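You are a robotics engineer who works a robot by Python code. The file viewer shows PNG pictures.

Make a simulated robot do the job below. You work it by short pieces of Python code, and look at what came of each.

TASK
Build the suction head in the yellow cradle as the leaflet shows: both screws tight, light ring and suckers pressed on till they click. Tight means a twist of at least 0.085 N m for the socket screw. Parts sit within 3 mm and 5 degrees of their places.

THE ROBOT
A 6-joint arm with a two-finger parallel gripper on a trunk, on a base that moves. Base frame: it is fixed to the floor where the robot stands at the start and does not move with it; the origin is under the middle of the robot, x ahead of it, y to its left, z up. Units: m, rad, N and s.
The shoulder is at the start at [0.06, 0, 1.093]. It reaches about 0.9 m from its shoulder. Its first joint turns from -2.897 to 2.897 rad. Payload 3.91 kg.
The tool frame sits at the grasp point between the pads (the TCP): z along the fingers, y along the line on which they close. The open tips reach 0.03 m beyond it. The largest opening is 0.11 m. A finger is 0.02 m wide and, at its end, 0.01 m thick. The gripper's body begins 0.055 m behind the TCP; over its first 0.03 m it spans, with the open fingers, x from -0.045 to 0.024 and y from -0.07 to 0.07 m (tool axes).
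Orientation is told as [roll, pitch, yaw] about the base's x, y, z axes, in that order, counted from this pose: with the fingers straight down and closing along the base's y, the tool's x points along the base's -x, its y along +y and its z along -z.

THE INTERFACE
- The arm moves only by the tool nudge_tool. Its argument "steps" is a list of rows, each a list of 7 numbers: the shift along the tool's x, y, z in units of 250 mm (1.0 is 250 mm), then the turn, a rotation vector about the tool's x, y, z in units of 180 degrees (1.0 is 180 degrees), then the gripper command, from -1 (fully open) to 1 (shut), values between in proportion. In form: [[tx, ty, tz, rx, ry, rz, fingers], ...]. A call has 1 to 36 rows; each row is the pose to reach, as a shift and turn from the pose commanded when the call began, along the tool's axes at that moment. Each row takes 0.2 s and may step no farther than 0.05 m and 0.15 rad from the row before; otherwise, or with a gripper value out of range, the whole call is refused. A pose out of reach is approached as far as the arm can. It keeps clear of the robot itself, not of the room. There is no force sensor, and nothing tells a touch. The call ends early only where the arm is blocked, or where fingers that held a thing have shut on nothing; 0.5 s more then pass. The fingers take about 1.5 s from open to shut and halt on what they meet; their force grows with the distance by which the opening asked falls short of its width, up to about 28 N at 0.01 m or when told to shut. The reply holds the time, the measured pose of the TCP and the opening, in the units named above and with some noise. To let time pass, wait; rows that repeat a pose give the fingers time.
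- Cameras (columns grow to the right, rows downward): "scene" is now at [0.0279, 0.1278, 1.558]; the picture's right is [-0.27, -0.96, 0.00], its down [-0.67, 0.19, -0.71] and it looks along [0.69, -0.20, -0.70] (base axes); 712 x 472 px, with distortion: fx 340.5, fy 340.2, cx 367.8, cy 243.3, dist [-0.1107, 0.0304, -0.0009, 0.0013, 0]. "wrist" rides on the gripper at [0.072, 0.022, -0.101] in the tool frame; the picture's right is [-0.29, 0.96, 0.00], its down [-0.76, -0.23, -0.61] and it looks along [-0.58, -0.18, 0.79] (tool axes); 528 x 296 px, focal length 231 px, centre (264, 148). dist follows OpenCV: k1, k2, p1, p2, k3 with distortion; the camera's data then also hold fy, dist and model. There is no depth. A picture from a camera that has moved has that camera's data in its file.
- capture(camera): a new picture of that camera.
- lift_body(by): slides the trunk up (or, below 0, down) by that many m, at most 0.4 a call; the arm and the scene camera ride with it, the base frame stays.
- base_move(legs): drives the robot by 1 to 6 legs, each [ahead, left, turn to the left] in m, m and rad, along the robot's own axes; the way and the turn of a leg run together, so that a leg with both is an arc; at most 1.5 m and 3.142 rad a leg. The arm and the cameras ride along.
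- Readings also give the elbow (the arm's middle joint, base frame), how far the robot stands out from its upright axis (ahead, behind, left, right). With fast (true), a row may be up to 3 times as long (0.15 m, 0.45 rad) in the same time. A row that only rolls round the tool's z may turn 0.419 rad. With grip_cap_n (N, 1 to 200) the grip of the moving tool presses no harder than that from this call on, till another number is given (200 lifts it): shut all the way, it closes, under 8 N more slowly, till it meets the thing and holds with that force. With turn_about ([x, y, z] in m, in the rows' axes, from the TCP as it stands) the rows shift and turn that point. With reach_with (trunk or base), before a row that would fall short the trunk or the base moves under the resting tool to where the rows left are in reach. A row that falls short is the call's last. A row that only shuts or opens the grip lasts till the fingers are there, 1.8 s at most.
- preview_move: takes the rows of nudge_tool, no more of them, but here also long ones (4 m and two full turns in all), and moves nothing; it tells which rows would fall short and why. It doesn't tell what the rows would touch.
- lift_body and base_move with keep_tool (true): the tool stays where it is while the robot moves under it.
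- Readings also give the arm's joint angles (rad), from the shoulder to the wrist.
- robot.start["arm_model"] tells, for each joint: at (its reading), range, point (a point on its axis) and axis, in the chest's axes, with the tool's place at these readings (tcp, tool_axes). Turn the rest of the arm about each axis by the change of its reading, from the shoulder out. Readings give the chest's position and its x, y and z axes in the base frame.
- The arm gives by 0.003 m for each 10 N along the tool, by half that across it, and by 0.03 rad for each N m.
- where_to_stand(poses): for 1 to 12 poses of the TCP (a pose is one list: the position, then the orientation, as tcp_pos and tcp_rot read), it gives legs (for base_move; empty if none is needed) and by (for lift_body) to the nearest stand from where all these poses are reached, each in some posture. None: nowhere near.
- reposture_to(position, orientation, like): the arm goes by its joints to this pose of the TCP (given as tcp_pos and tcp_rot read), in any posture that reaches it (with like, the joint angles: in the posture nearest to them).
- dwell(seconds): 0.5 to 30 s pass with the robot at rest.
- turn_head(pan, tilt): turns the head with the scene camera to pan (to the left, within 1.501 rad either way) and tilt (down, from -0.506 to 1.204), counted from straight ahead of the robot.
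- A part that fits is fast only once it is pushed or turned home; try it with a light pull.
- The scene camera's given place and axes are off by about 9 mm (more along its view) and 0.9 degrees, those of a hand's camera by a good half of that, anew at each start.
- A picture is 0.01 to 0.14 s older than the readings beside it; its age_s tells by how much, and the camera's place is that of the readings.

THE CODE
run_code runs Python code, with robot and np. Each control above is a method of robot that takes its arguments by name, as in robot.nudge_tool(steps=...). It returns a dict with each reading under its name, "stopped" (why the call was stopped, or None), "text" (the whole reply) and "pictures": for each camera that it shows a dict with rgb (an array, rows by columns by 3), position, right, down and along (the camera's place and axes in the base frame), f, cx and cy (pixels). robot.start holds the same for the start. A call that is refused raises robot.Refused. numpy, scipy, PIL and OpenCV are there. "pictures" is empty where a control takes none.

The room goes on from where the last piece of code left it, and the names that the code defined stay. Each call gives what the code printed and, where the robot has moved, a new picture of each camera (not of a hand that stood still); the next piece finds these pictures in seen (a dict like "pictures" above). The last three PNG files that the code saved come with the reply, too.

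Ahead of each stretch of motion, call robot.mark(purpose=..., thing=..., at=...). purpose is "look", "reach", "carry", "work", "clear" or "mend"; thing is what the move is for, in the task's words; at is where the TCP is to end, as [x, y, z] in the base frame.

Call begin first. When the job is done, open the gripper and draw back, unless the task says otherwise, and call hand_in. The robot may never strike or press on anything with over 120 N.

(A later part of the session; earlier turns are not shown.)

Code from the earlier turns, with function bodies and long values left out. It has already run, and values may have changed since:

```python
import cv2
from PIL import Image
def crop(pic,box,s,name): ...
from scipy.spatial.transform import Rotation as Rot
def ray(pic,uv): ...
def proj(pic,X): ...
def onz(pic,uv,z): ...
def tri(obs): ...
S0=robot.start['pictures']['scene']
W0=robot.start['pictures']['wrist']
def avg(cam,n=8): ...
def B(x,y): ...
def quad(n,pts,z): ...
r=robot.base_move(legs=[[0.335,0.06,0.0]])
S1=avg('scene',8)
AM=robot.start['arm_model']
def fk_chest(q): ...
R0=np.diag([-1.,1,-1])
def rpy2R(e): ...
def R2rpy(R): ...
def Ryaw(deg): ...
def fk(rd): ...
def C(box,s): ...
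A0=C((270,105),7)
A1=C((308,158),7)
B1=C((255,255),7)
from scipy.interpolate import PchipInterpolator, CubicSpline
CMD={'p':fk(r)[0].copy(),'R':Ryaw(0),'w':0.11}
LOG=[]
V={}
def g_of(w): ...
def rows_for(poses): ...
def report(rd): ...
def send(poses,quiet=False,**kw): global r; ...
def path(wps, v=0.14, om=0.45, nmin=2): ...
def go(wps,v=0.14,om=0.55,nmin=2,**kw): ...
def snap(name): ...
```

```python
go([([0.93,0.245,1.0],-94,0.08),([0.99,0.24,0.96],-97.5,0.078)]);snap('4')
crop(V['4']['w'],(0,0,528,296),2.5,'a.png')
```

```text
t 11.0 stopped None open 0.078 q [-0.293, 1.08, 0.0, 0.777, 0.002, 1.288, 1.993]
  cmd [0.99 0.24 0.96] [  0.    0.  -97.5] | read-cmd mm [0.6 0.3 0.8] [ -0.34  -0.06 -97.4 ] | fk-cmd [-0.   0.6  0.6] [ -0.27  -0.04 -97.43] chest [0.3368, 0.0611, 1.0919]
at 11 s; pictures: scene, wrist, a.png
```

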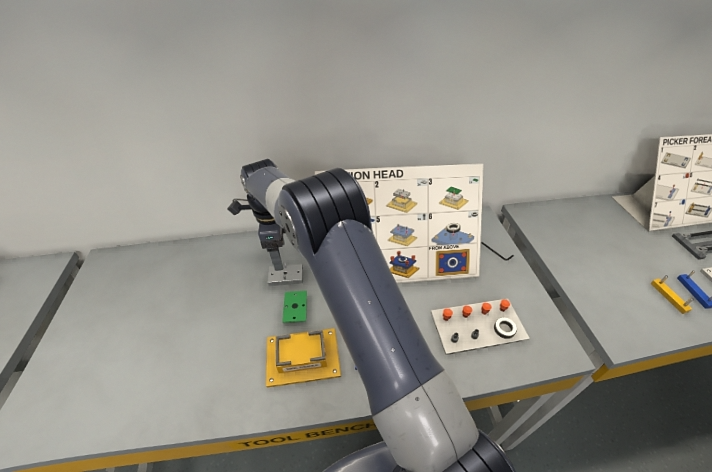

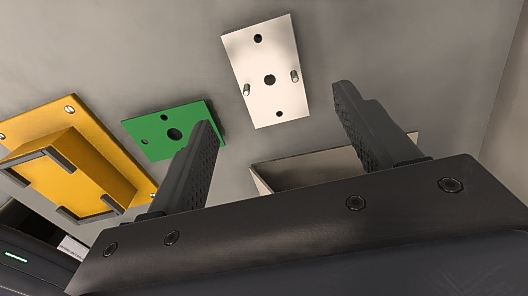

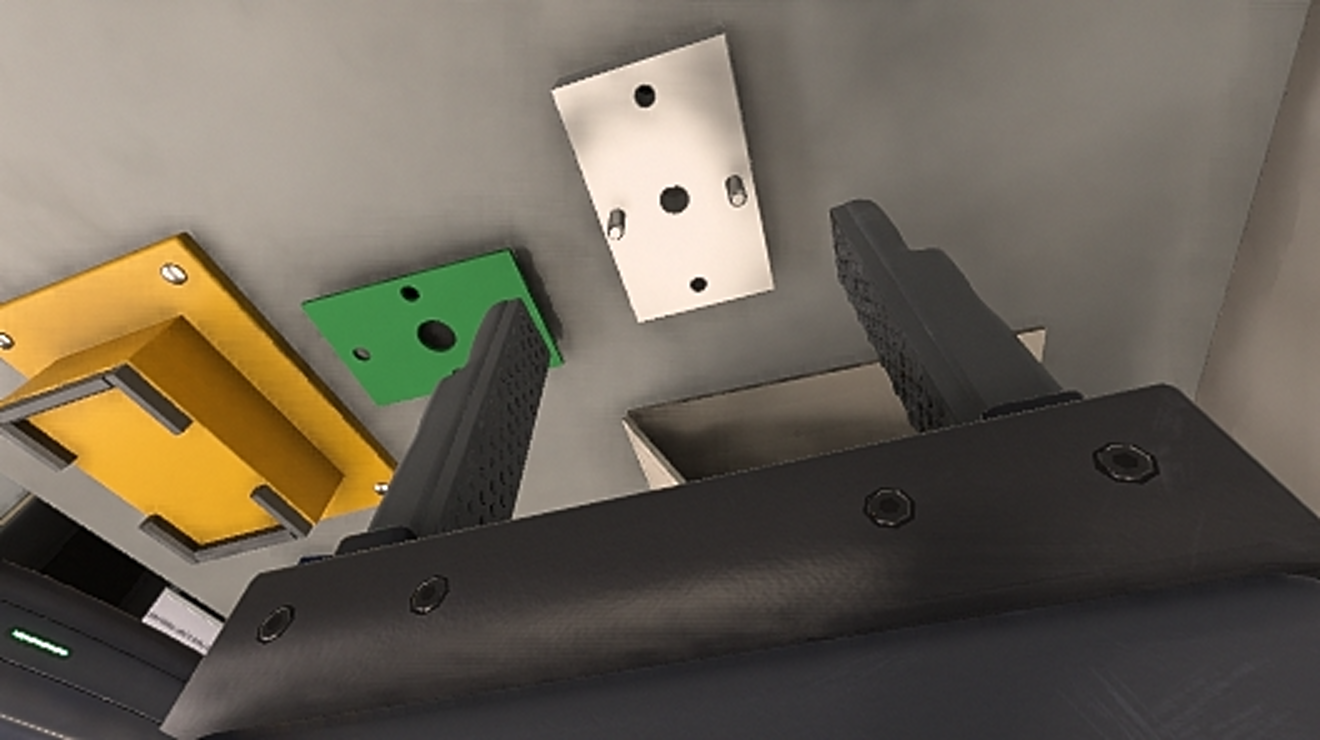

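```python
from scipy import ndimage as ndi
from scipy.optimize import least_squares
def blob(pic,uv,rad,ch=None):
    # centroid of the spot that differs from its surround
    im=pic['rgb'].astype(float);u,v=uv
    for it in range(3):
        g=np.arange(-rad,rad+0.01,0.25);X,Y=np.meshgrid(g,g);Rr=np.hypot(X,Y)
        Pp=np.stack([ndi.map_coordinates(im[...,c],[Y+v,X+u],order=1,mode='nearest') for c in range(3)],-1)
        bg=np.median(Pp[(Rr>rad-1)&(Rr<=rad)],0);fg=np.median(Pp[Rr<max(1,rad*0.3)],0)
        t=((Pp-bg)@(fg-bg))/((fg-bg)@(fg-bg));m=(t>0.5)&(Rr<=rad)
        lab,n=ndi.label(m);k=np.argmax(ndi.sum(m,lab,range(1,n+1)))+1;m=ndi.binary_fill_holes(lab==k)
        u+=X[m].mean();v+=Y[m].mean()
    return np.array([u,v])
def edge(pic,a,b,half=2.5,trim=(0.1,0.9)):
    im=pic['rgb'].astype(float);a=np.array(a,float);b=np.array(b,float);L=np.linalg.norm(b-a);t=(b-a)/L;n=np.array([-t[1],t[0]])
    pts=[];g=np.arange(-half,half+0.01,0.1)
    for s in np.arange(trim[0]*L,trim[1]*L,0.7):
        q=a+t*s+g[:,None]*n
        pr=np.stack([ndi.map_coordinates(im[...,c],[q[:,1],q[:,0]],order=1,mode='nearest') for c in range(3)],-1)
        d=np.linalg.norm(ndi.gaussian_filter1d(pr,5,axis=0,order=1,mode='nearest'),axis=1);pts.append((s,g[np.argmax(d)]))
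    pts=np.array(pts);c=least_squares(lambda c:c[0]+c[1]*pts[:,0]-pts[:,1],[0,0],loss='cauchy',f_scale=0.3).x
    return a+n*c[0],b+n*(c[0]+c[1]*L)
def isect(l1,l2):
    h=lambda l:np.cross([*l[0],1],[*l[1],1]);x=np.cross(h(l1),h(l2));return x[:2]/x[2]
def corner(pic,a,c,b,**k): return isect(edge(pic,c,a,**k),edge(pic,c,b,**k))
F=C((0,0),2.5)
OBS=[]
def ob(v,cam,name,uv): 
    global OBS
    OBS=[o for o in OBS if o[:3]!=(v,cam,name)];OBS.append((v,cam,name,np.array(uv,float)))
def obb(v,cam,name,uv,rad): ob(v,cam,name,blob(V[v][cam],uv,rad))
def obc(v,cam,name,a,c,b,f=F): ob(v,cam,name,corner(V[v][cam],f(*a),f(*c),f(*b)))
for n,p,rad in [('gL',(645,95),7),('gC',(675,199),9),('gR',(698,284),6),('eL',(410,293),6),('eC',(436,335),11),('eF',(361,353),6),('cBL',(173,272),8)]: obb('4','w',n,F(*p),rad)
for n,p,rad in [('gC',(1160,97),8),('gR',(1119,179),6),('eL',(899,111),6),('eC',(886,160),10),('eF',(809,157),6),('eB',(962,163),6),('cBL',(698,21),7),('cFL',(464,30),7),('cBR',(696,306),5.5),('bF',(576,440),4),('bB',(680,456),4),('bL',(635,425),3)]: obb('3','w',n,F(*p),rad)
for n,p,rad in [('gR',(1249,94),6),('bF',(599,104),5),('bB',(695,200),5),('bL',(679,124),4.5),('u1',(570,417),9)]: obb('2','w',n,F(*p),rad)
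for n,p,rad in [('bB',(1110,61),4),('cBR',(1297,36),6)]: obb('1','w',n,F(*p),rad)
for n,p,rad in [('gC',(209,125),3.3),('gL',(118,134),2.7),('gR',(300,119),2.7),('eC',(276,355),5),('eF',(272,440),3),('eR',(336,351),2.7),('bF',(851,705),3),('bL',(796,602),2.7),('bR',(924,613),2.7),('bB',(867,515),3),('cFL',(114,875),3.5),('cFR',(554,812),3.5),('cBR',(525,544),3.5),('cBL',(115,599),3.5)]: obb('1','s',n,B1(*p),rad)
for n,p,rad in [('eC',(189,243),4),('eF',(182,280),2.5),('bF',(489,400),2.7),('bR',(535,359),2.5),('cFL',(73,478),3),('cFR',(320,449),3),('cBR',(317,330),2.7)]: obb('0','s',n,B(*p),rad)
OBS=[o for o in OBS if o[2]!='u1']
# corners
obc('4','w','gFL',(724,34),(552,91),(639,322));obc('4','w','gBL',(552,91),(724,34),(773,288));obc('4','w','gBR',(724,34),(773,288),(639,322));obc('4','w','gFR',(773,288),(639,322),(552,91))
obc('4','w','eFL',(510,250),(302,304),(378,405));obc('4','w','eBL',(302,304),(510,250),(563,362));obc('4','w','eFR',(302,304),(378,405),(430,393))
obc('3','w','eFL',(1006,98),(798,90),(778,215));obc('3','w','eBL',(798,90),(1006,98),(962,222));obc('3','w','eFR',(798,90),(778,215),(848,217));obc('3','w','eBR',(1006,98),(962,222),(922,220))
obc('2','w','eFR',(1080,2),(1128,55),(1184,2))
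obc('2','w','bFR',(598,2),(496,127),(675,287));obc('2','w','bBR',(496,127),(675,287),(794,181));obc('2','w','bBL',(675,287),(794,181),(640,4))
obc('1','w','bBR',(1060,2),(1018,108),(1152,116));obc('1','w','bBL',(1018,108),(1152,116),(1214,2))
obc('3','w','bFR',(537,380),(524,478),(600,489))
obc('1','w','tBL',(893,2),(888,154),(606,211));obc('1','w','tBR',(888,154),(606,211),(556,35));obc('1','w','tFR',(606,211),(556,35),(680,4))
obc('2','w','tBL',(510,328),(630,381),(550,505))
def show(v,cam,box,s,name,extra=None):
    im=V[v][cam]['rgb'];x0,y0,x1,y1=box
    c=cv2.resize(im[y0:y1,x0:x1],None,fx=s,fy=s,interpolation=cv2.INTER_CUBIC)
    for o in OBS:
        if o[:2]==(v,cam):
            p=tuple(int(round(t)) for t in (o[3]-[x0,y0]+0.5)*s-0.5);cv2.drawMarker(c,p,(255,0,255),cv2.MARKER_CROSS,9,1);cv2.putText(c,o[2],(p[0]+6,p[1]-6),0,0.4,(255,0,0),1)
    Image.fromarray(c).save(name)
show('4','w',(0,0,370,240),3.5,'a.png');show('3','w',(160,0,528,220),3.5,'b.png');show('1','s',(255,255,410,392),7,'c.png')
```

```text
at 11 s; pictures: a.png, b.png, c.png
```

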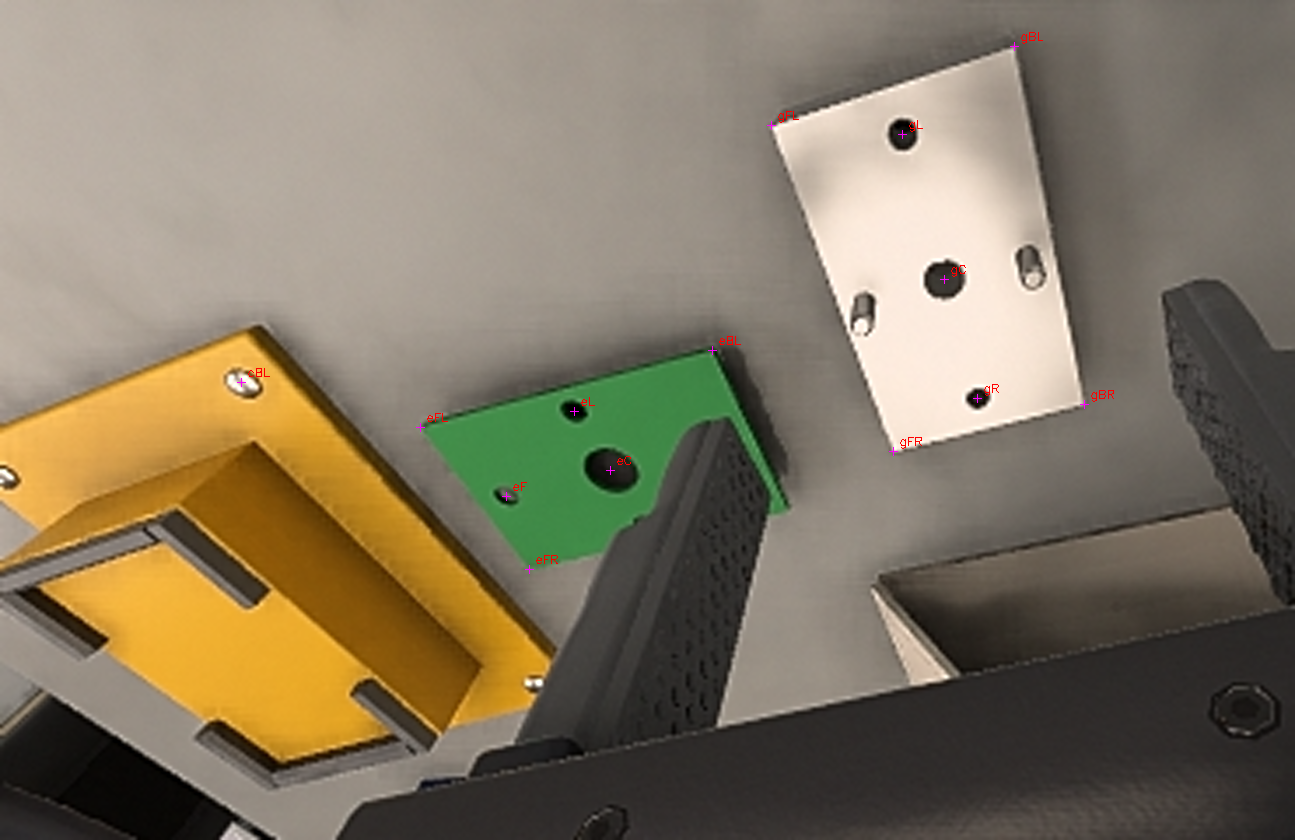

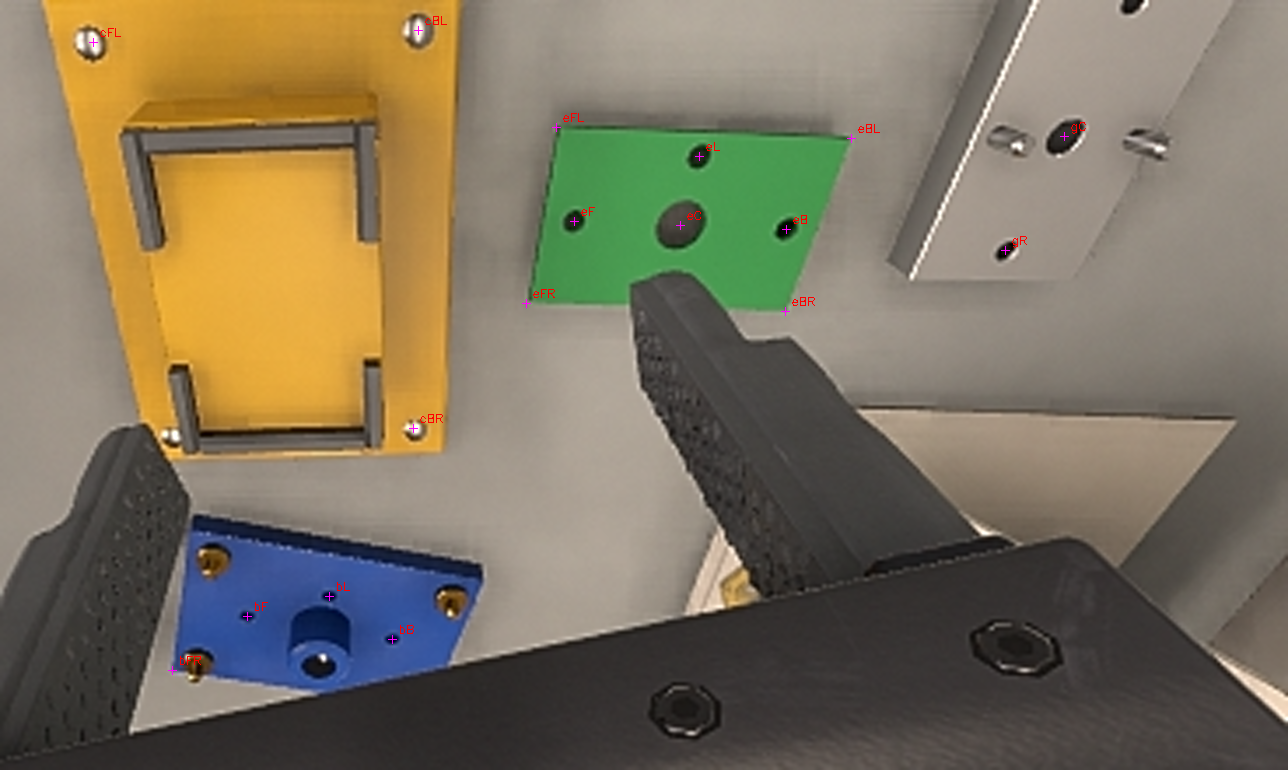

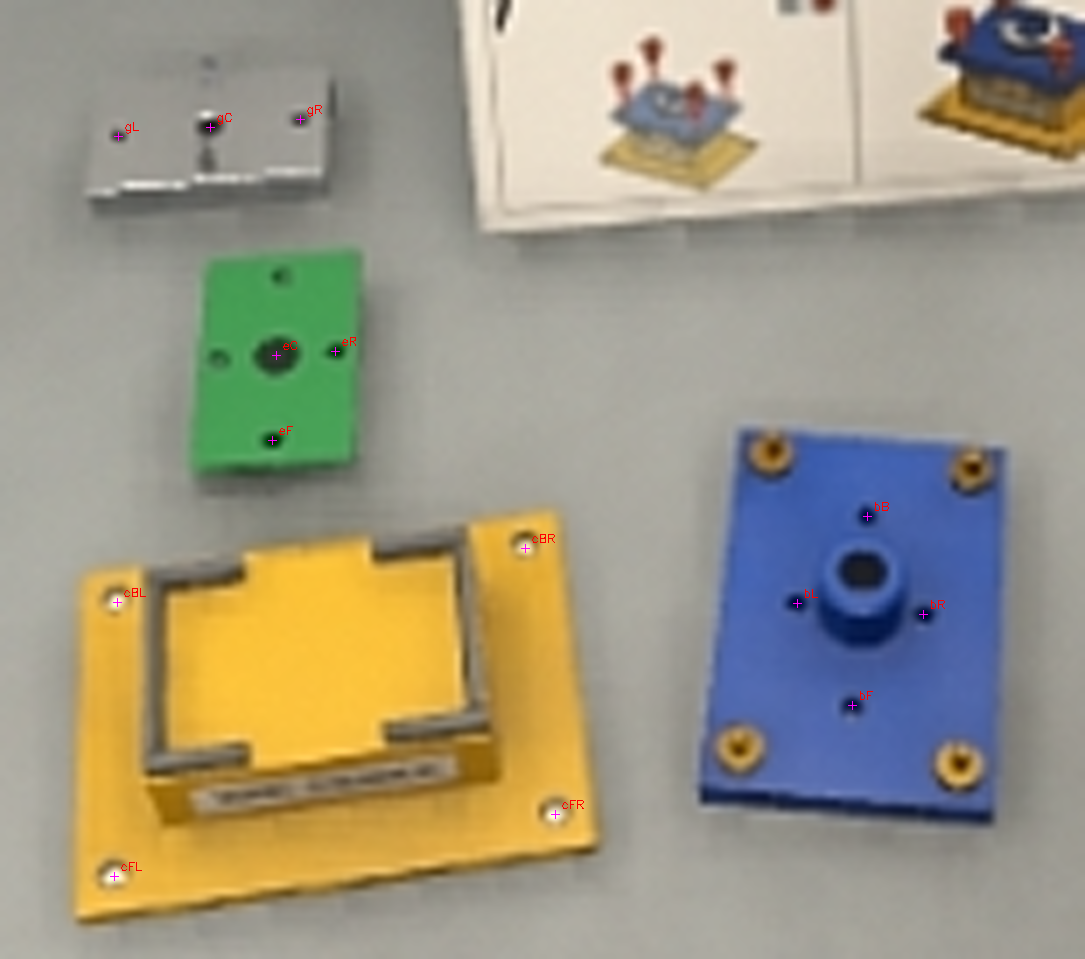

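```python
def camR(p): return Rot.from_matrix(np.array([p['right'],p['down'],p['along']]).T).as_matrix()
# nominal mount
ts=[];rs=[]
for v in V.values():
    R=rpy2R(v['rd']['tcp_rot']);ts.append(R.T@(v['w']['position']-np.array(v['rd']['tcp_pos'])));rs.append(R.T@camR(v['w']))
print(np.array(ts));TN=np.array([0.0722,0.0219,-0.1012]);RN=Rot.from_matrix(rs).mean().as_matrix();print(RN)
def toolpose(v):
    v=V[v] if isinstance(v,str) else v
    rd=v['rd'];pf,Rf=fk(rd);Rc=camR(v['w'])@RN.T
    R=Rot.from_matrix([Rf,rpy2R(rd['tcp_rot']),Rc]).mean(weights=[2,1,1]).as_matrix()
    pc=v['w']['position']-Rc@TN
    return (pf+np.array(rd['tcp_pos'])+pc)/3,R
HE=np.zeros(6);SE=np.zeros(6);DV={}
def wcam(v,he=None,dv=None):
    he=HE if he is None else he
    if isinstance(v,str):
        p,R=TP[v] if v in TP else toolpose(v);dv=DV.get(v,np.zeros(6)) if dv is None else dv;rgb=V[v]['w']['rgb']
        p=p+dv[:3];R=Rot.from_rotvec(dv[3:]).as_matrix()@R
    else: p,R=v;rgb=None
    Rc=R@RN@Rot.from_rotvec(he[3:]).as_matrix()
    return dict(position=p+R@(TN+he[:3]),right=Rc[:,0],down=Rc[:,1],along=Rc[:,2],f=231.1,cx=263.5,cy=147.5,rgb=rgb)
def scam(v,se=None):
    se=SE if se is None else se;s=dict(V[v]['s']);R=camR(s);s['position']=s['position']+R@se[:3];Rc=R@Rot.from_rotvec(se[3:]).as_matrix()
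    s.update(right=Rc[:,0],down=Rc[:,1],along=Rc[:,2]);return s
TP={}
EXTRA=[]
def BA(verbose=True):
    global HE,SE,DV,PT
    wv=sorted({o[0] for o in OBS if o[1]=='w'})
    for v in wv: TP[v]=toolpose(v)
    names=sorted({o[2] for o in OBS});groups=sorted({n[0] for n in names})
    x0=[*HE,*SE,*np.zeros(6*len(wv))]+[0.87]*len(groups)
    for n in names:
        o=[o for o in OBS if o[2]==n][0];x0+=list(onz(V[o[0]][o[1]],o[3],0.87)[:2])
    def unpack(x):
        k=12+6*len(wv);z=dict(zip(groups,x[k:k+len(groups)]));k+=len(groups)
        return x[:6],x[6:12],{v:x[12+6*i:18+6*i] for i,v in enumerate(wv)},{n:np.r_[x[k+2*i:k+2*i+2],z[n[0]]] for i,n in enumerate(names)}
    def res(x,raw=False):
        he,se,dv,pt=unpack(x);cams={}
        out=[]
        for v,c,n,uv in OBS:
            if (v,c) not in cams: cams[v,c]=wcam(v,he,dv[v]) if c=='w' else scam(v,se)
            out.append((proj(cams[v,c],pt[n])[0]-uv)/(1 if raw else (0.3 if c=='w' else 0.4)*(2 if n[0]=='c' else 1)))
        if raw: return out
        out+=[he[:3]/0.004,he[3:]/0.007,se[:3]/0.008,se[3:]/0.012]+[np.r_[d[:3]/0.0004,d[3:]/0.0007] for d in dv.values()]+[f(he) for f in EXTRA]
        return np.concatenate(out)
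    s=least_squares(res,x0,loss='soft_l1',f_scale=2,x_scale=0.001)
    HE,SE,DV,PT=unpack(s.x);sd=np.sqrt(np.diag(np.linalg.pinv(s.jac.T@s.jac)))
    print('HE mm/mrad',HE*1e3,'sd',sd[:6]*1e3);print('SE',SE*1e3)
    rr=res(s.x,True);print('rms',np.sqrt(np.mean(np.square(rr))),[(o[:3],e.round(1)) for o,e in zip(OBS,rr) if np.linalg.norm(e)>0.8])
    if verbose:
        for v in wv: print(v,(DV[v]*1e3).round(2))
        for n in names: print(n,PT[n])
BA()
crop(V['4']['w'],(140,60,440,230),4,'a.png')
```

```text
[[ 0.0715  0.0223 -0.1015]
 [ 0.0731  0.0231 -0.1018]
 [ 0.0726  0.0221 -0.1015]
 [ 0.0719  0.0214 -0.1003]
 [ 0.0715  0.021  -0.1013]]
[[-0.291  -0.7599 -0.5812]
 [ 0.9567 -0.2312 -0.1766]
 [-0.0002 -0.6075  0.7943]]
HE mm/mrad [ -0.5695  -3.3909   0.409  -10.91    -2.5254   8.7656] sd [1.8076 1.3867 3.6936 3.9067 2.4332 2.3329]
SE [ 6.4653 -1.7305 -0.8185 -2.5764 -1.9056 -6.6189]
rms 6.018755315047431 [(('0', 's', 'cBR'), array([0.8, 1.2])), (('3', 'w', 'eFR'), array([ 1.6, -0. ])), (('2', 'w', 'eFR'), array([-46.9, -52.2]))]
1 [ 0.06  0.06  0.05  0.12 -0.07 -0.06]
2 [-0.08  0.02  0.16 -0.03 -0.19  0.6 ]
3 [-0.15 -0.26 -0.16 -0.01  0.27 -0.75]
4 [ 0.17  0.19 -0.06  0.09 -0.04  0.1 ]
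bB [0.7639 0.042  0.8638]
bBL [0.8084 0.0741 0.8638]
bBR [ 0.7768 -0.0117  0.8638]
bF [0.6986 0.0663 0.8638]
bFR [0.6537 0.0338 0.8638]
bL [0.7385 0.0735 0.8638]
bR [0.7235 0.0349 0.8638]
cBL [0.7985 0.2894 0.8597]
cBR [0.7851 0.1548 0.8597]
cFL [0.7043 0.2986 0.8597]
cFR [0.6892 0.1639 0.8597]
eB [0.9124 0.2189 0.8667]
eBL [0.927  0.2446 0.8667]
eBR [0.9177 0.1894 0.8667]
eC [0.8782 0.2247 0.8667]
eF [0.8437 0.2304 0.8667]
eFL [0.8382 0.2592 0.8667]
eFR [0.8301 0.2041 0.8667]
eL [0.8816 0.2452 0.8667]
eR [0.875  0.2044 0.8667]
gBL [1.0241 0.2767 0.8677]
gBR [1.0108 0.1886 0.8677]
gC [0.9904 0.237  0.8677]
gFL [0.9699 0.2849 0.8677]
gFR [0.9564 0.1966 0.8677]
gL [0.9954 0.2712 0.8677]
gR [0.985  0.2026 0.8677]
tBL [ 0.7831 -0.0961  0.859 ]
tBR [ 0.7624 -0.3041  0.859 ]
tFR [ 0.6445 -0.2921  0.859 ]
at 11 s; pictures: a.png
```

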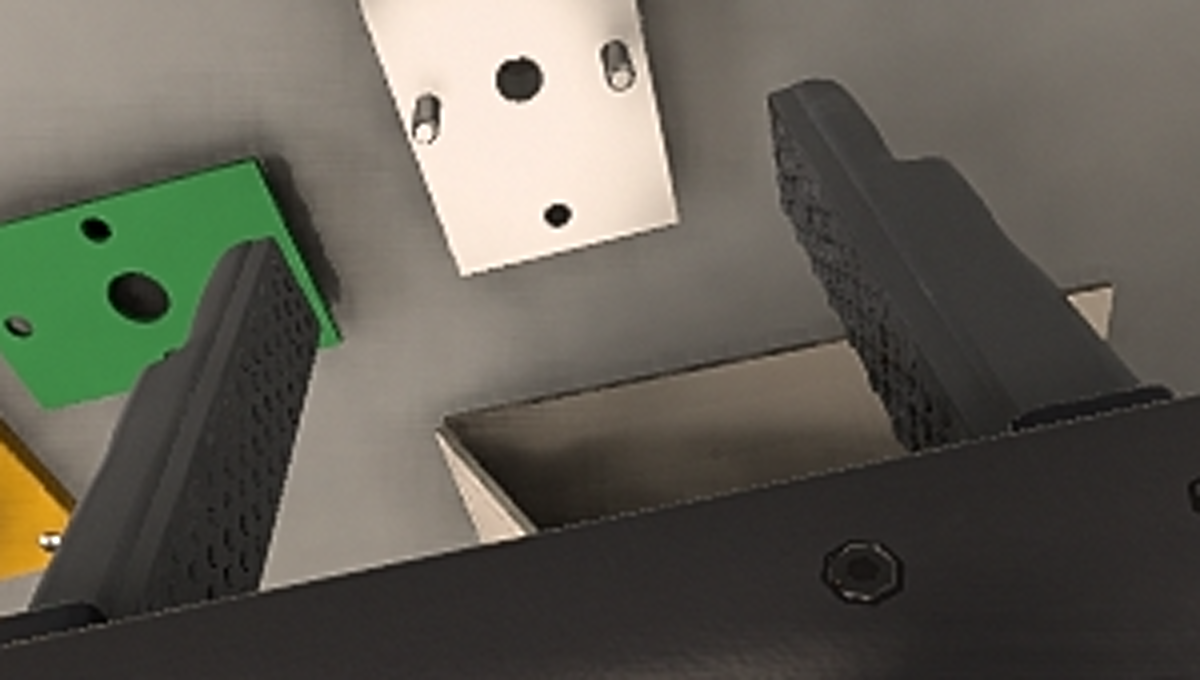

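```python
OBS=[(o[0],o[1],'eBR',o[3]) if o[:3]==('2','w','eFR') else o for o in OBS]
BA(False)
I3=(np.zeros(3),np.eye(3))
def gam(im,g=0.6): return (255*(im/255.)**g).astype(np.uint8)
tiles=[];ORG={}
for v in ['1','2','3','4']:
    w=V[v]['rd']['opening'];row=[]
    for sg in(-1,1):
        uv=proj(wcam(I3),[[0.01,sg*w/2,0.03],[-0.01,sg*w/2,0.03]]);c=uv.mean(0).round().astype(int)-20;ORG[v,sg]=c
        t=cv2.resize(gam(V[v]['w']['rgb'][c[1]:c[1]+40,c[0]:c[0]+40]),None,fx=10,fy=10,interpolation=cv2.INTER_CUBIC)
        for p in uv: cv2.drawMarker(t,tuple(int(x) for x in (p-c+0.5)*10),(255,0,0),cv2.MARKER_CROSS,7,1)
        row.append(t)
    tiles.append(np.vstack(row))
Image.fromarray(np.hstack(tiles)).save('a.png');print(ORG)
```

```text
HE mm/mrad [ -0.9807  -2.9609   0.29   -11.4258  -4.0471   8.6317] sd [1.7873 1.3751 3.6873 3.7632 2.4089 2.3188]
SE [ 5.0801 -1.327  -0.8913 -1.6556 -0.1636 -8.6606]
rms 0.19962492088421588 [(('0', 's', 'cFL'), array([-0.2, -0.8])), (('0', 's', 'cBR'), array([0.8, 1.1]))]
{('1', -1): array([171, 113]), ('1', 1): array([336,  67]), ('2', -1): array([181, 110]), ('2', 1): array([323,  71]), ('3', -1): array([186, 109]), ('3', 1): array([317,  73]), ('4', -1): array([192, 107]), ('4', 1): array([309,  75])}
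at 11 s; pictures: a.png
```

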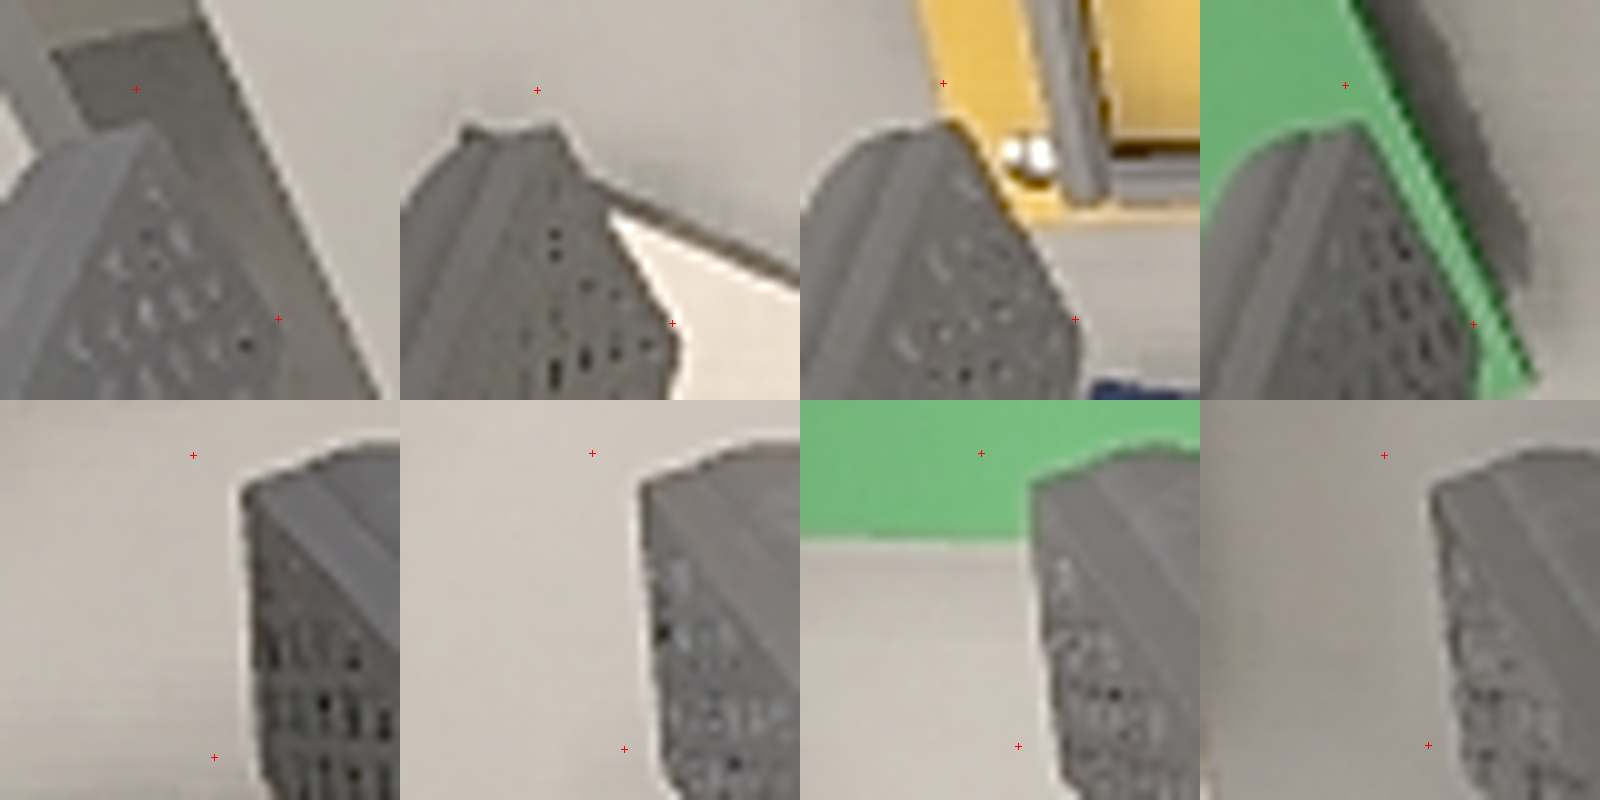

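```python
FT={('1',-1):[(150,120),(288,345)],('1',1):[(241,88),(258,378)],('2',-1):[(156,122),(282,345)],('2',1):[(240,86),(264,376)],('3',-1):[(158,116),(285,342)],('3',1):[(230,86),(260,374)],('4',-1):[(162,118),(282,345)],('4',1):[(228,88),(262,372)]}
def fres(he,a=0.01,zt=0.03,dl=0):
    out=[]
    for (v,sg),pp in FT.items():
        w=V[v]['rd']['opening']+dl
        out.append((proj(wcam(I3,he),[[a,sg*w/2,zt],[-a,sg*w/2,zt]])-((np.array(pp)+0.5)/10-0.5+ORG[v,sg])).ravel())
    return np.concatenate(out)
EXTRA[:]=[lambda he:fres(he,0.0098)/0.7]
BA();print(fres(HE,0.0098).reshape(-1,4).round(1))
crop(V['3']['w'],(170,0,310,140),7,'a.png');crop(V['4']['w'],(0,110,160,235),7,'b.png')
```

```text
HE mm/mrad [ -0.1575  -4.821    3.7217 -12.11    -1.3018   6.6014] sd [0.4738 0.2626 0.3749 3.0616 1.8027 1.3139]
SE [  4.3175  -0.1406  -1.3576  -3.6178   1.2143 -10.6739]
rms 0.19638878975041257 [(('0', 's', 'cFL'), array([ 0. , -0.8])), (('0', 's', 'cBR'), array([1. , 1.1]))]
1 [-0.08  0.16  0.07  0.24  0.06  0.11]
2 [ 0.15 -0.02  0.23  0.03 -0.25  0.08]
3 [-0.43 -0.41 -0.32 -0.11  0.39 -0.25]
4 [ 0.35  0.24 -0.    0.04 -0.03 -0.1 ]
bB [0.763  0.0409 0.8603]
bBL [0.8077 0.0732 0.8603]
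bBR [ 0.7762 -0.0128  0.8603]
bF [0.6976 0.0653 0.8603]
bFR [0.6527 0.0326 0.8603]
bL [0.7375 0.0726 0.8603]
bR [0.7224 0.0341 0.8603]
cBL [0.7966 0.2892 0.856 ]
cBR [0.7839 0.154  0.856 ]
cFL [0.7023 0.298  0.856 ]
cFR [0.6878 0.1634 0.856 ]
eB [0.911  0.2188 0.8628]
eBL [0.9254 0.2446 0.8628]
eBR [0.9163 0.1895 0.8628]
eC [0.8766 0.2245 0.8628]
eF [0.842  0.2302 0.8628]
eFL [0.8364 0.259  0.8628]
eFR [0.8271 0.2038 0.8628]
eL [0.8799 0.2451 0.8628]
eR [0.8738 0.204  0.8628]
gBL [1.0228 0.277  0.8638]
gBR [1.0096 0.1885 0.8638]
gC [0.9891 0.2371 0.8638]
gFL [0.9685 0.2852 0.8638]
gFR [0.9551 0.1964 0.8638]
gL [0.9941 0.2715 0.8638]
gR [0.9839 0.2024 0.8638]
tBL [ 0.7826 -0.0973  0.8557]
tBR [ 0.7625 -0.3053  0.8557]
tFR [ 0.6445 -0.2936  0.8557]
[[-0.1 -0.1 -0.   0.1]
 [ 0.  -0.3 -0.1  0.6]
 [-0.4 -0.2  0.3  0.6]
 [-0.3 -0.3  0.   0. ]
 [ 0.1 -0.3  0.3  0.5]
 [-0.5 -0.3 -0.2 -0.1]
 [ 0.  -0.2  0.5  0.6]
 [-0.1 -0.2  0.3  0. ]]
at 11 s; pictures: a.png, b.png
```

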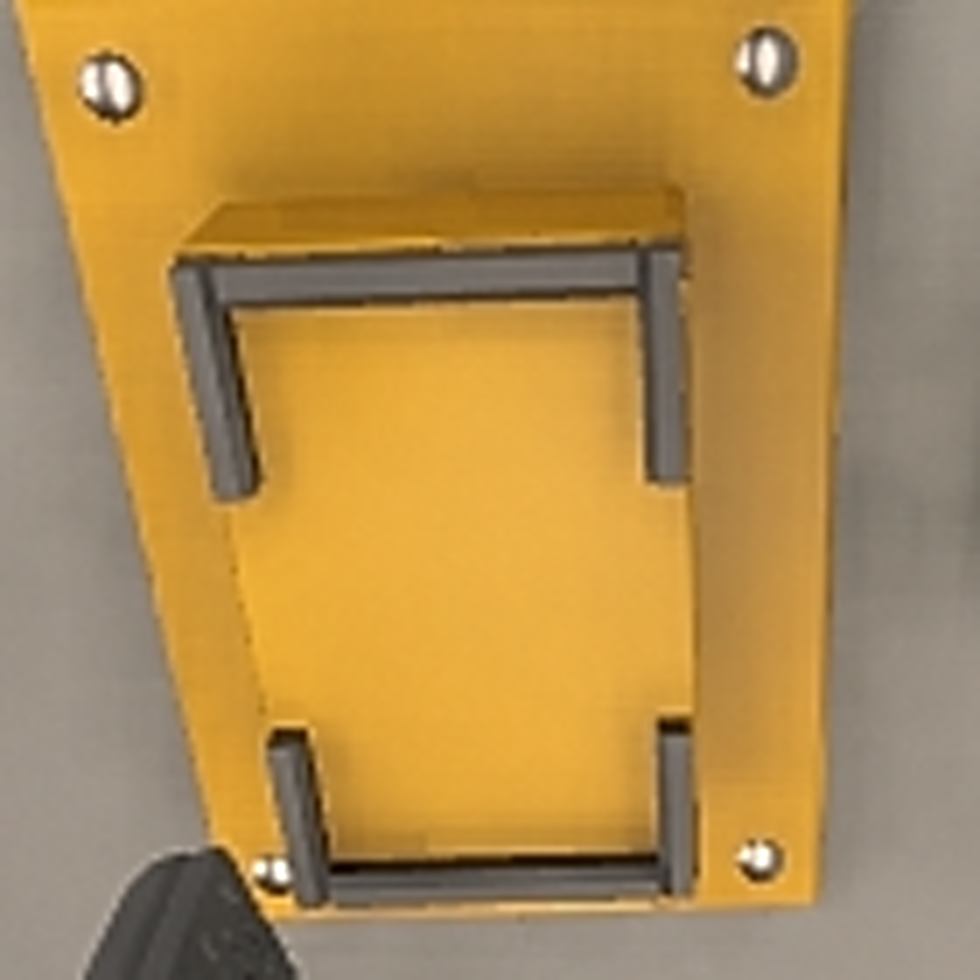

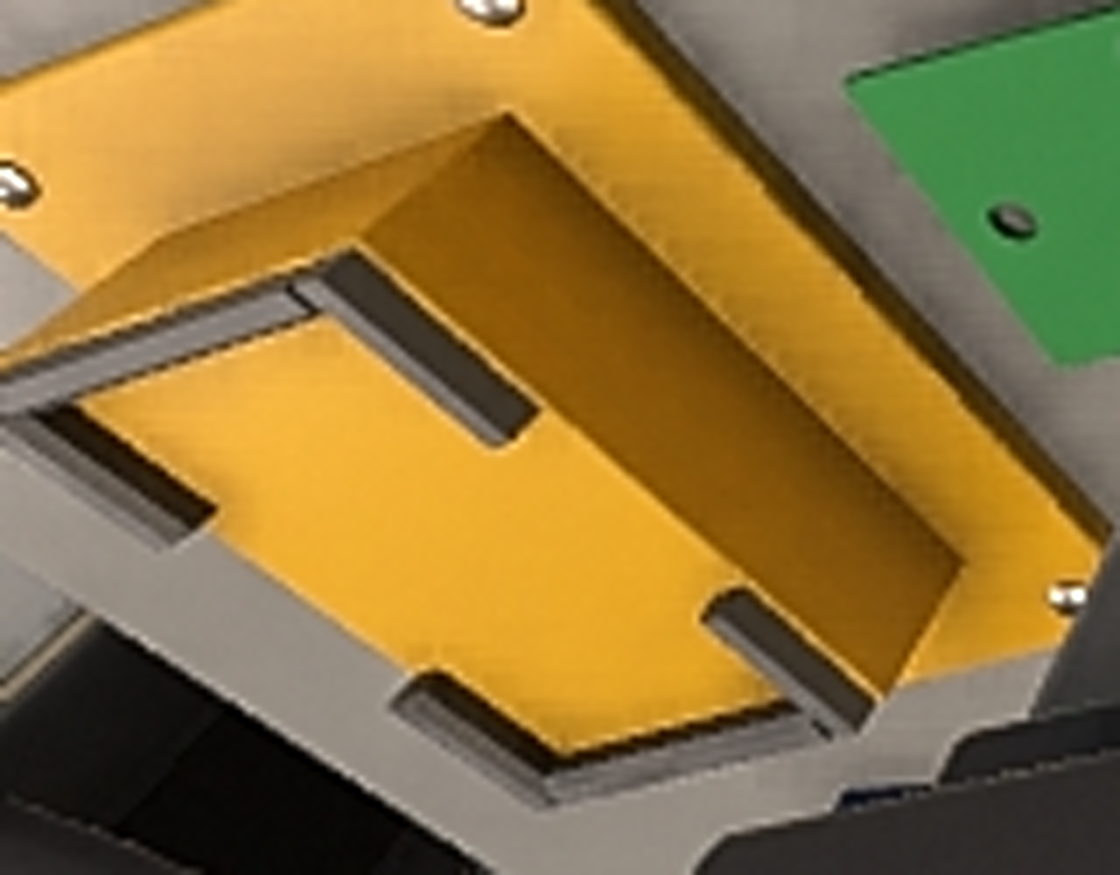

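```python
c3=C((170,0),7);c4=C((0,110),7);w3=wcam('3');w4=wcam('4');w2=wcam('2')
for n,a,b in [('innerFR',(330,855),(568,755)),('FRend',(305,728),(442,671)),('FLend',(261,475),(217,510)),('topBL',(684,232),(358,238)),('botBL',(680,187),(508,112)),('botFL',(224,205),(160,240)),('wallTopBLend',(665,488),(495,446))]:
    print(n,tri([(w3,c3(*a)),(w4,c4(*b))]))
def zof(pic,uv,xy):
    o,d=ray(pic,uv);t=(np.array(xy[:2])-o[:2])@d[:2]/(d[:2]@d[:2]);return o+d*t
print('table',zof(w3,C((160,0),3.5)(888,261),PT['gFR']),zof(w2,F(1178,73),PT['gFR']))
def ortho(pic,c,z,yaw=0,size=(0.14,0.1),res=0.000125):
    # top view: up = direction yaw, right = yaw-90
    n=(int(size[0]/res),int(size[1]/res));a=np.radians(yaw);f=np.array([np.cos(a),np.sin(a),0]);rt=np.array([np.sin(a),-np.cos(a),0])
    U,W=np.meshgrid((np.arange(n[0])-n[0]/2)*res,(np.arange(n[1])-n[1]/2)*res)
    X=np.array([c[0],c[1],z])+U[...,None]*rt-W[...,None]*f
    uv=proj(pic,X.reshape(-1,3)).reshape(n[1],n[0],2).astype(np.float32)
    return cv2.remap(pic['rgb'],uv[...,0],uv[...,1],cv2.INTER_CUBIC)
cc=np.mean([PT[k] for k in('cFL','cFR','cBL','cBR')],0);print(cc)
o=ortho(w3,cc,0.892,-6.0);cv2.rectangle(o,(560-360,400-220),(560+360,400+220),(255,0,0),1);Image.fromarray(o).save('a.png')
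o=ortho(w4,cc,0.892,-6.0);cv2.rectangle(o,(560-360,400-220),(560+360,400+220),(255,0,0),1);Image.fromarray(o).save('b.png')
```

```text
innerFR (array([0.7101, 0.1829, 0.8876]), [0.0008286339832379727, 0.0008286339832379793])
FRend (array([0.7125, 0.2082, 0.8885]), [0.00037860110688944077, 0.0003786011068894753])
FLend (array([0.7168, 0.2493, 0.8886]), [0.0006119898245292149, 0.0006119898245291996])
topBL (array([0.7828, 0.2743, 0.8873]), [6.60380511760142e-05, 6.60380511760257e-05])
botBL (array([0.7826, 0.2742, 0.8565]), [3.322547547074846e-05, 3.322547547065082e-05])
botFL (array([0.7139, 0.2808, 0.8579]), [3.318230911719899e-05, 3.3182309117231203e-05])
wallTopBLend (array([0.7761, 0.2428, 0.8949]), [0.00019633158320296352, 0.00019633158320295436])
table [0.9555 0.197  0.849 ] [0.9551 0.1964 0.85  ]
[0.7427 0.2262 0.856 ]
at 11 s; pictures: a.png, b.png
```

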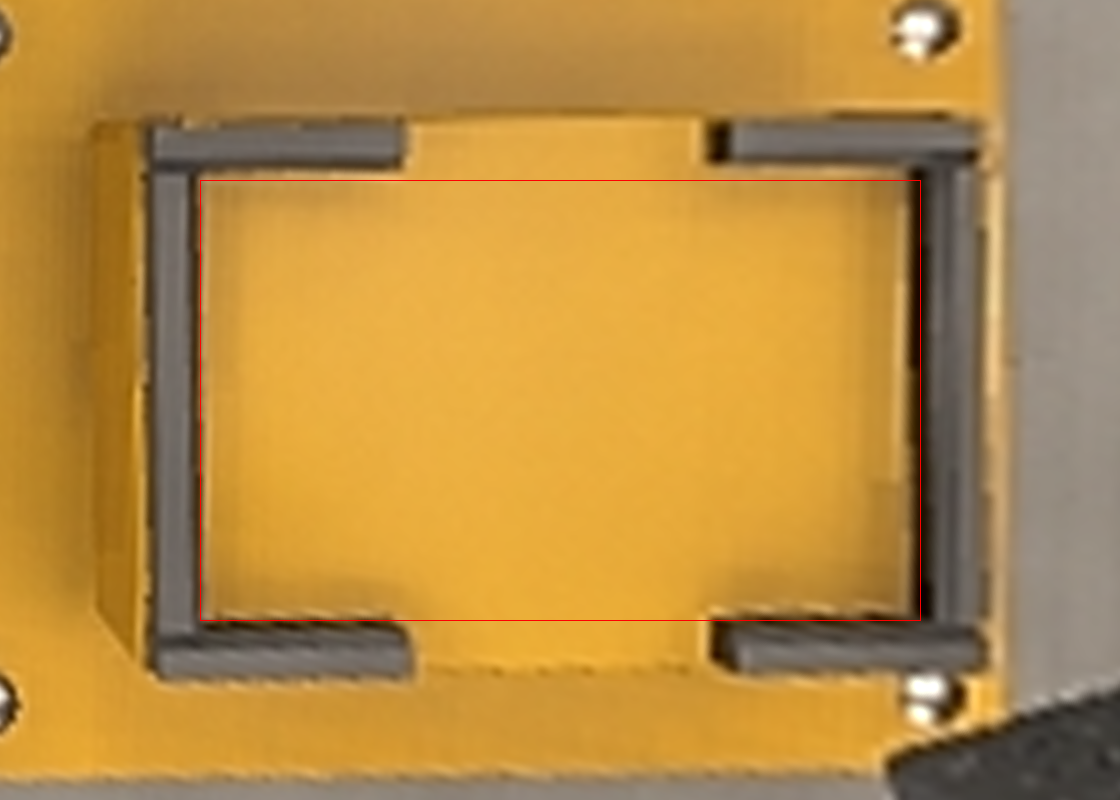

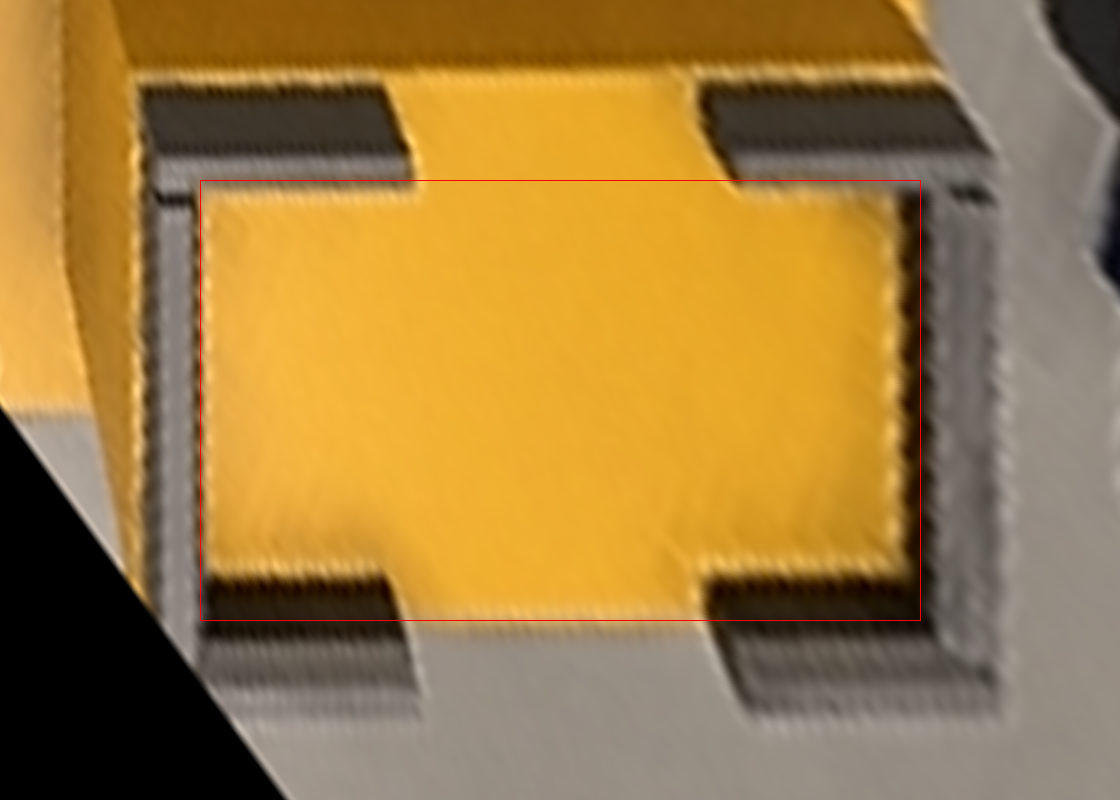

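```python
def grip(w,**kw): return send([(CMD['p'],CMD['R'],w)],**kw)
robot.mark(purpose='reach',thing='grey plate',at=[0.989,0.237,0.883])
go([([0.9888,0.2368,0.915],-98.45,0.072),([0.9888,0.2368,0.883],-98.45,0.072)],v=0.08);snap('5')
grip(0);snap('6')
crop(V['5']['w'],(120,0,420,200),3,'a.png');crop(V['6']['w'],(120,0,420,200),3,'b.png')
```

```text
t 12.4 stopped None open 0.0737 q [-0.29, 1.182, 0.0, 0.826, -0.002, 1.134, 2.004]
  cmd [0.9888 0.2368 0.883 ] [  0.     0.   -98.45] | read-cmd mm [-1.  -0.1  0.6] [ -0.11  -0.23 -98.26] | fk-cmd [-0.9  0.3 -0.5] [ -0.03  -0.17 -98.16] chest [0.3369, 0.0611, 1.0919]
t 13.5 stopped None open 0.0556 q [-0.29, 1.18, 0.0, 0.827, -0.003, 1.136, 2.011]
  cmd [0.9888 0.2368 0.883 ] [  0.     0.   -98.45] | read-cmd mm [-0.3 -2.2  1. ] [ -0.11  -0.17 -98.43] | fk-cmd [-1.2 -0.   0.4] [ -0.06  -0.24 -98.54] chest [0.3369, 0.0611, 1.0919]
at 14 s; pictures: scene, wrist, a.png, b.png
```

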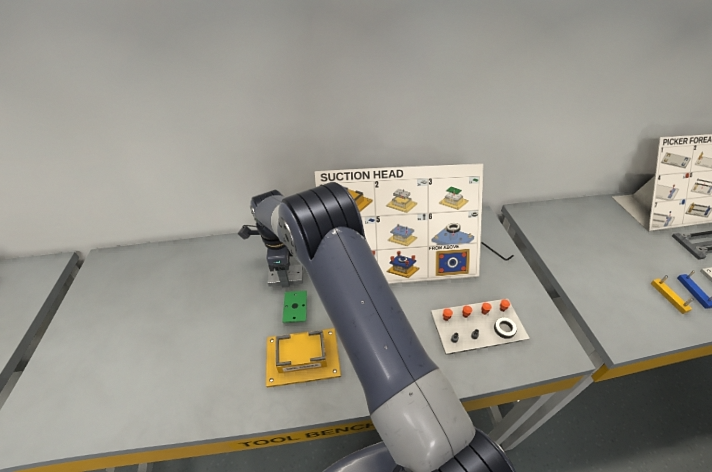

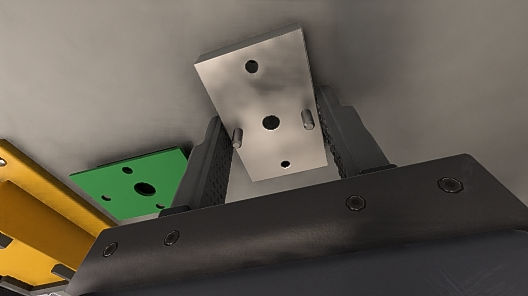

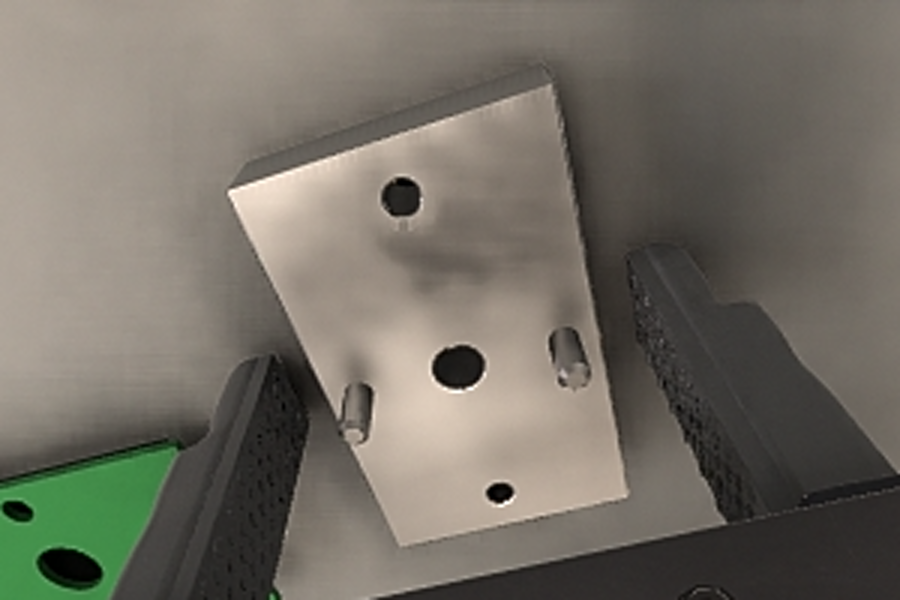

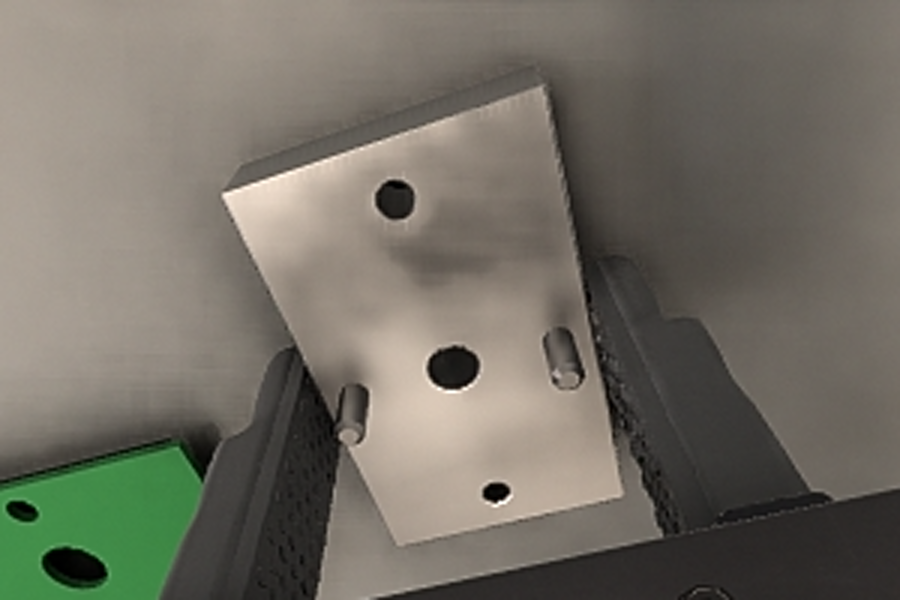

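```python
c5=C((120,0),3)
def quadfit(pic,pts,f,trims=None):
    pts=[f(*p) for p in pts];E=[edge(pic,pts[i],pts[(i+1)%4],trim=(trims[i] if trims else (0.05,0.95))) for i in range(4)]
    return [isect(E[i-1],E[i]) for i in range(4)]
for n,p,rad in [('gL',(402,197),10),('gC',(458,367),12),('gR',(500,492),7),('eL',(18,511),7),('eC',(70,568),14)]: obb('5','w',n,c5(*p),rad)
for n,p in zip(['gFL','gBL','gBR','gFR'],quadfit(V['5']['w'],[(228,189),(552,83),(627,495),(400,546)],c5)): ob('5','w',n,p)
BA(False)
def pnp(cam,model,uvs,x0,free=(0,1,2,3,4,5),R00=np.eye(3)):
    x0=np.array(x0,float);free=list(free)
    def full(x): y=x0.copy();y[free]=x;return y
    def res(x):
        y=full(x);return (proj(cam,np.array(model)@(Rot.from_rotvec(y[3:]).as_matrix()@R00).T+y[:3])-np.array(uvs)).ravel()
    s=least_squares(res,x0[free],loss='soft_l1',f_scale=0.5,x_scale=0.001);y=full(s.x)
    print('pnp pos',y[:3],'rot deg',np.degrees(y[3:]).round(2),'res',res(s.x).round(1));return y
p6=V['6']['w']
uv=quadfit(p6,[(222,191),(546,83),(622,495),(396,546)],c5)+[blob(p6,c5(395,199),10),blob(p6,c5(453,368),12),blob(p6,c5(496,492),7)]
GM=[[.045,-.028,0],[.045,.028,0],[-.045,.028,0],[-.045,-.028,0],[.035,0,0],[0,0,0],[-.035,0,0]]
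gh=pnp(wcam(I3),GM,uv,[0,0,0.019,0,0,0])
robot.mark(purpose='carry',thing='grey plate',at=[0.743,0.226,0.921])
go([([0.985,0.2365,0.93],None,None),([0.87,0.231,0.965],-97,None),([0.765,0.2265,0.958],-95.7,None),([0.7432,0.226,0.94],-95.7,None)],v=0.12);snap('7')
crop(V['7']['w'],(120,0,420,200),4,'a.png')
```

```text
HE mm/mrad [ -0.333   -4.807    3.6385 -10.8716  -1.7102   6.4758] sd [0.4137 0.2464 0.3583 2.6142 1.6051 1.2244]
SE [  4.5869  -0.2581  -1.4781  -4.0957   0.8563 -10.2359]
rms 0.18978676334021038 [(('0', 's', 'cBR'), array([1. , 1.1]))]
pnp pos [ 0.0002 -0.0003  0.0214] rot deg [-0.23 -0.18 -0.13] res [-0.  -0.2 -0.2  0.   0.4 -0.2 -0.6 -0.   0.2  0.2  0.   0.1  0.1  0. ]
t 16.6 stopped None open 0.0556 q [-0.443, 0.586, 0.0, 1.803, 0.003, 0.752, 2.115]
  cmd [0.7432 0.226  0.94  ] [  0.    0.  -95.7] | read-cmd mm [0.6 0.6 2.2] [ -0.11   0.11 -95.91] | fk-cmd [0.5 0.5 2.2] [ -0.05   0.06 -95.92] chest [0.3371, 0.0615, 1.0933]
at 17 s; pictures: scene, wrist, a.png
```

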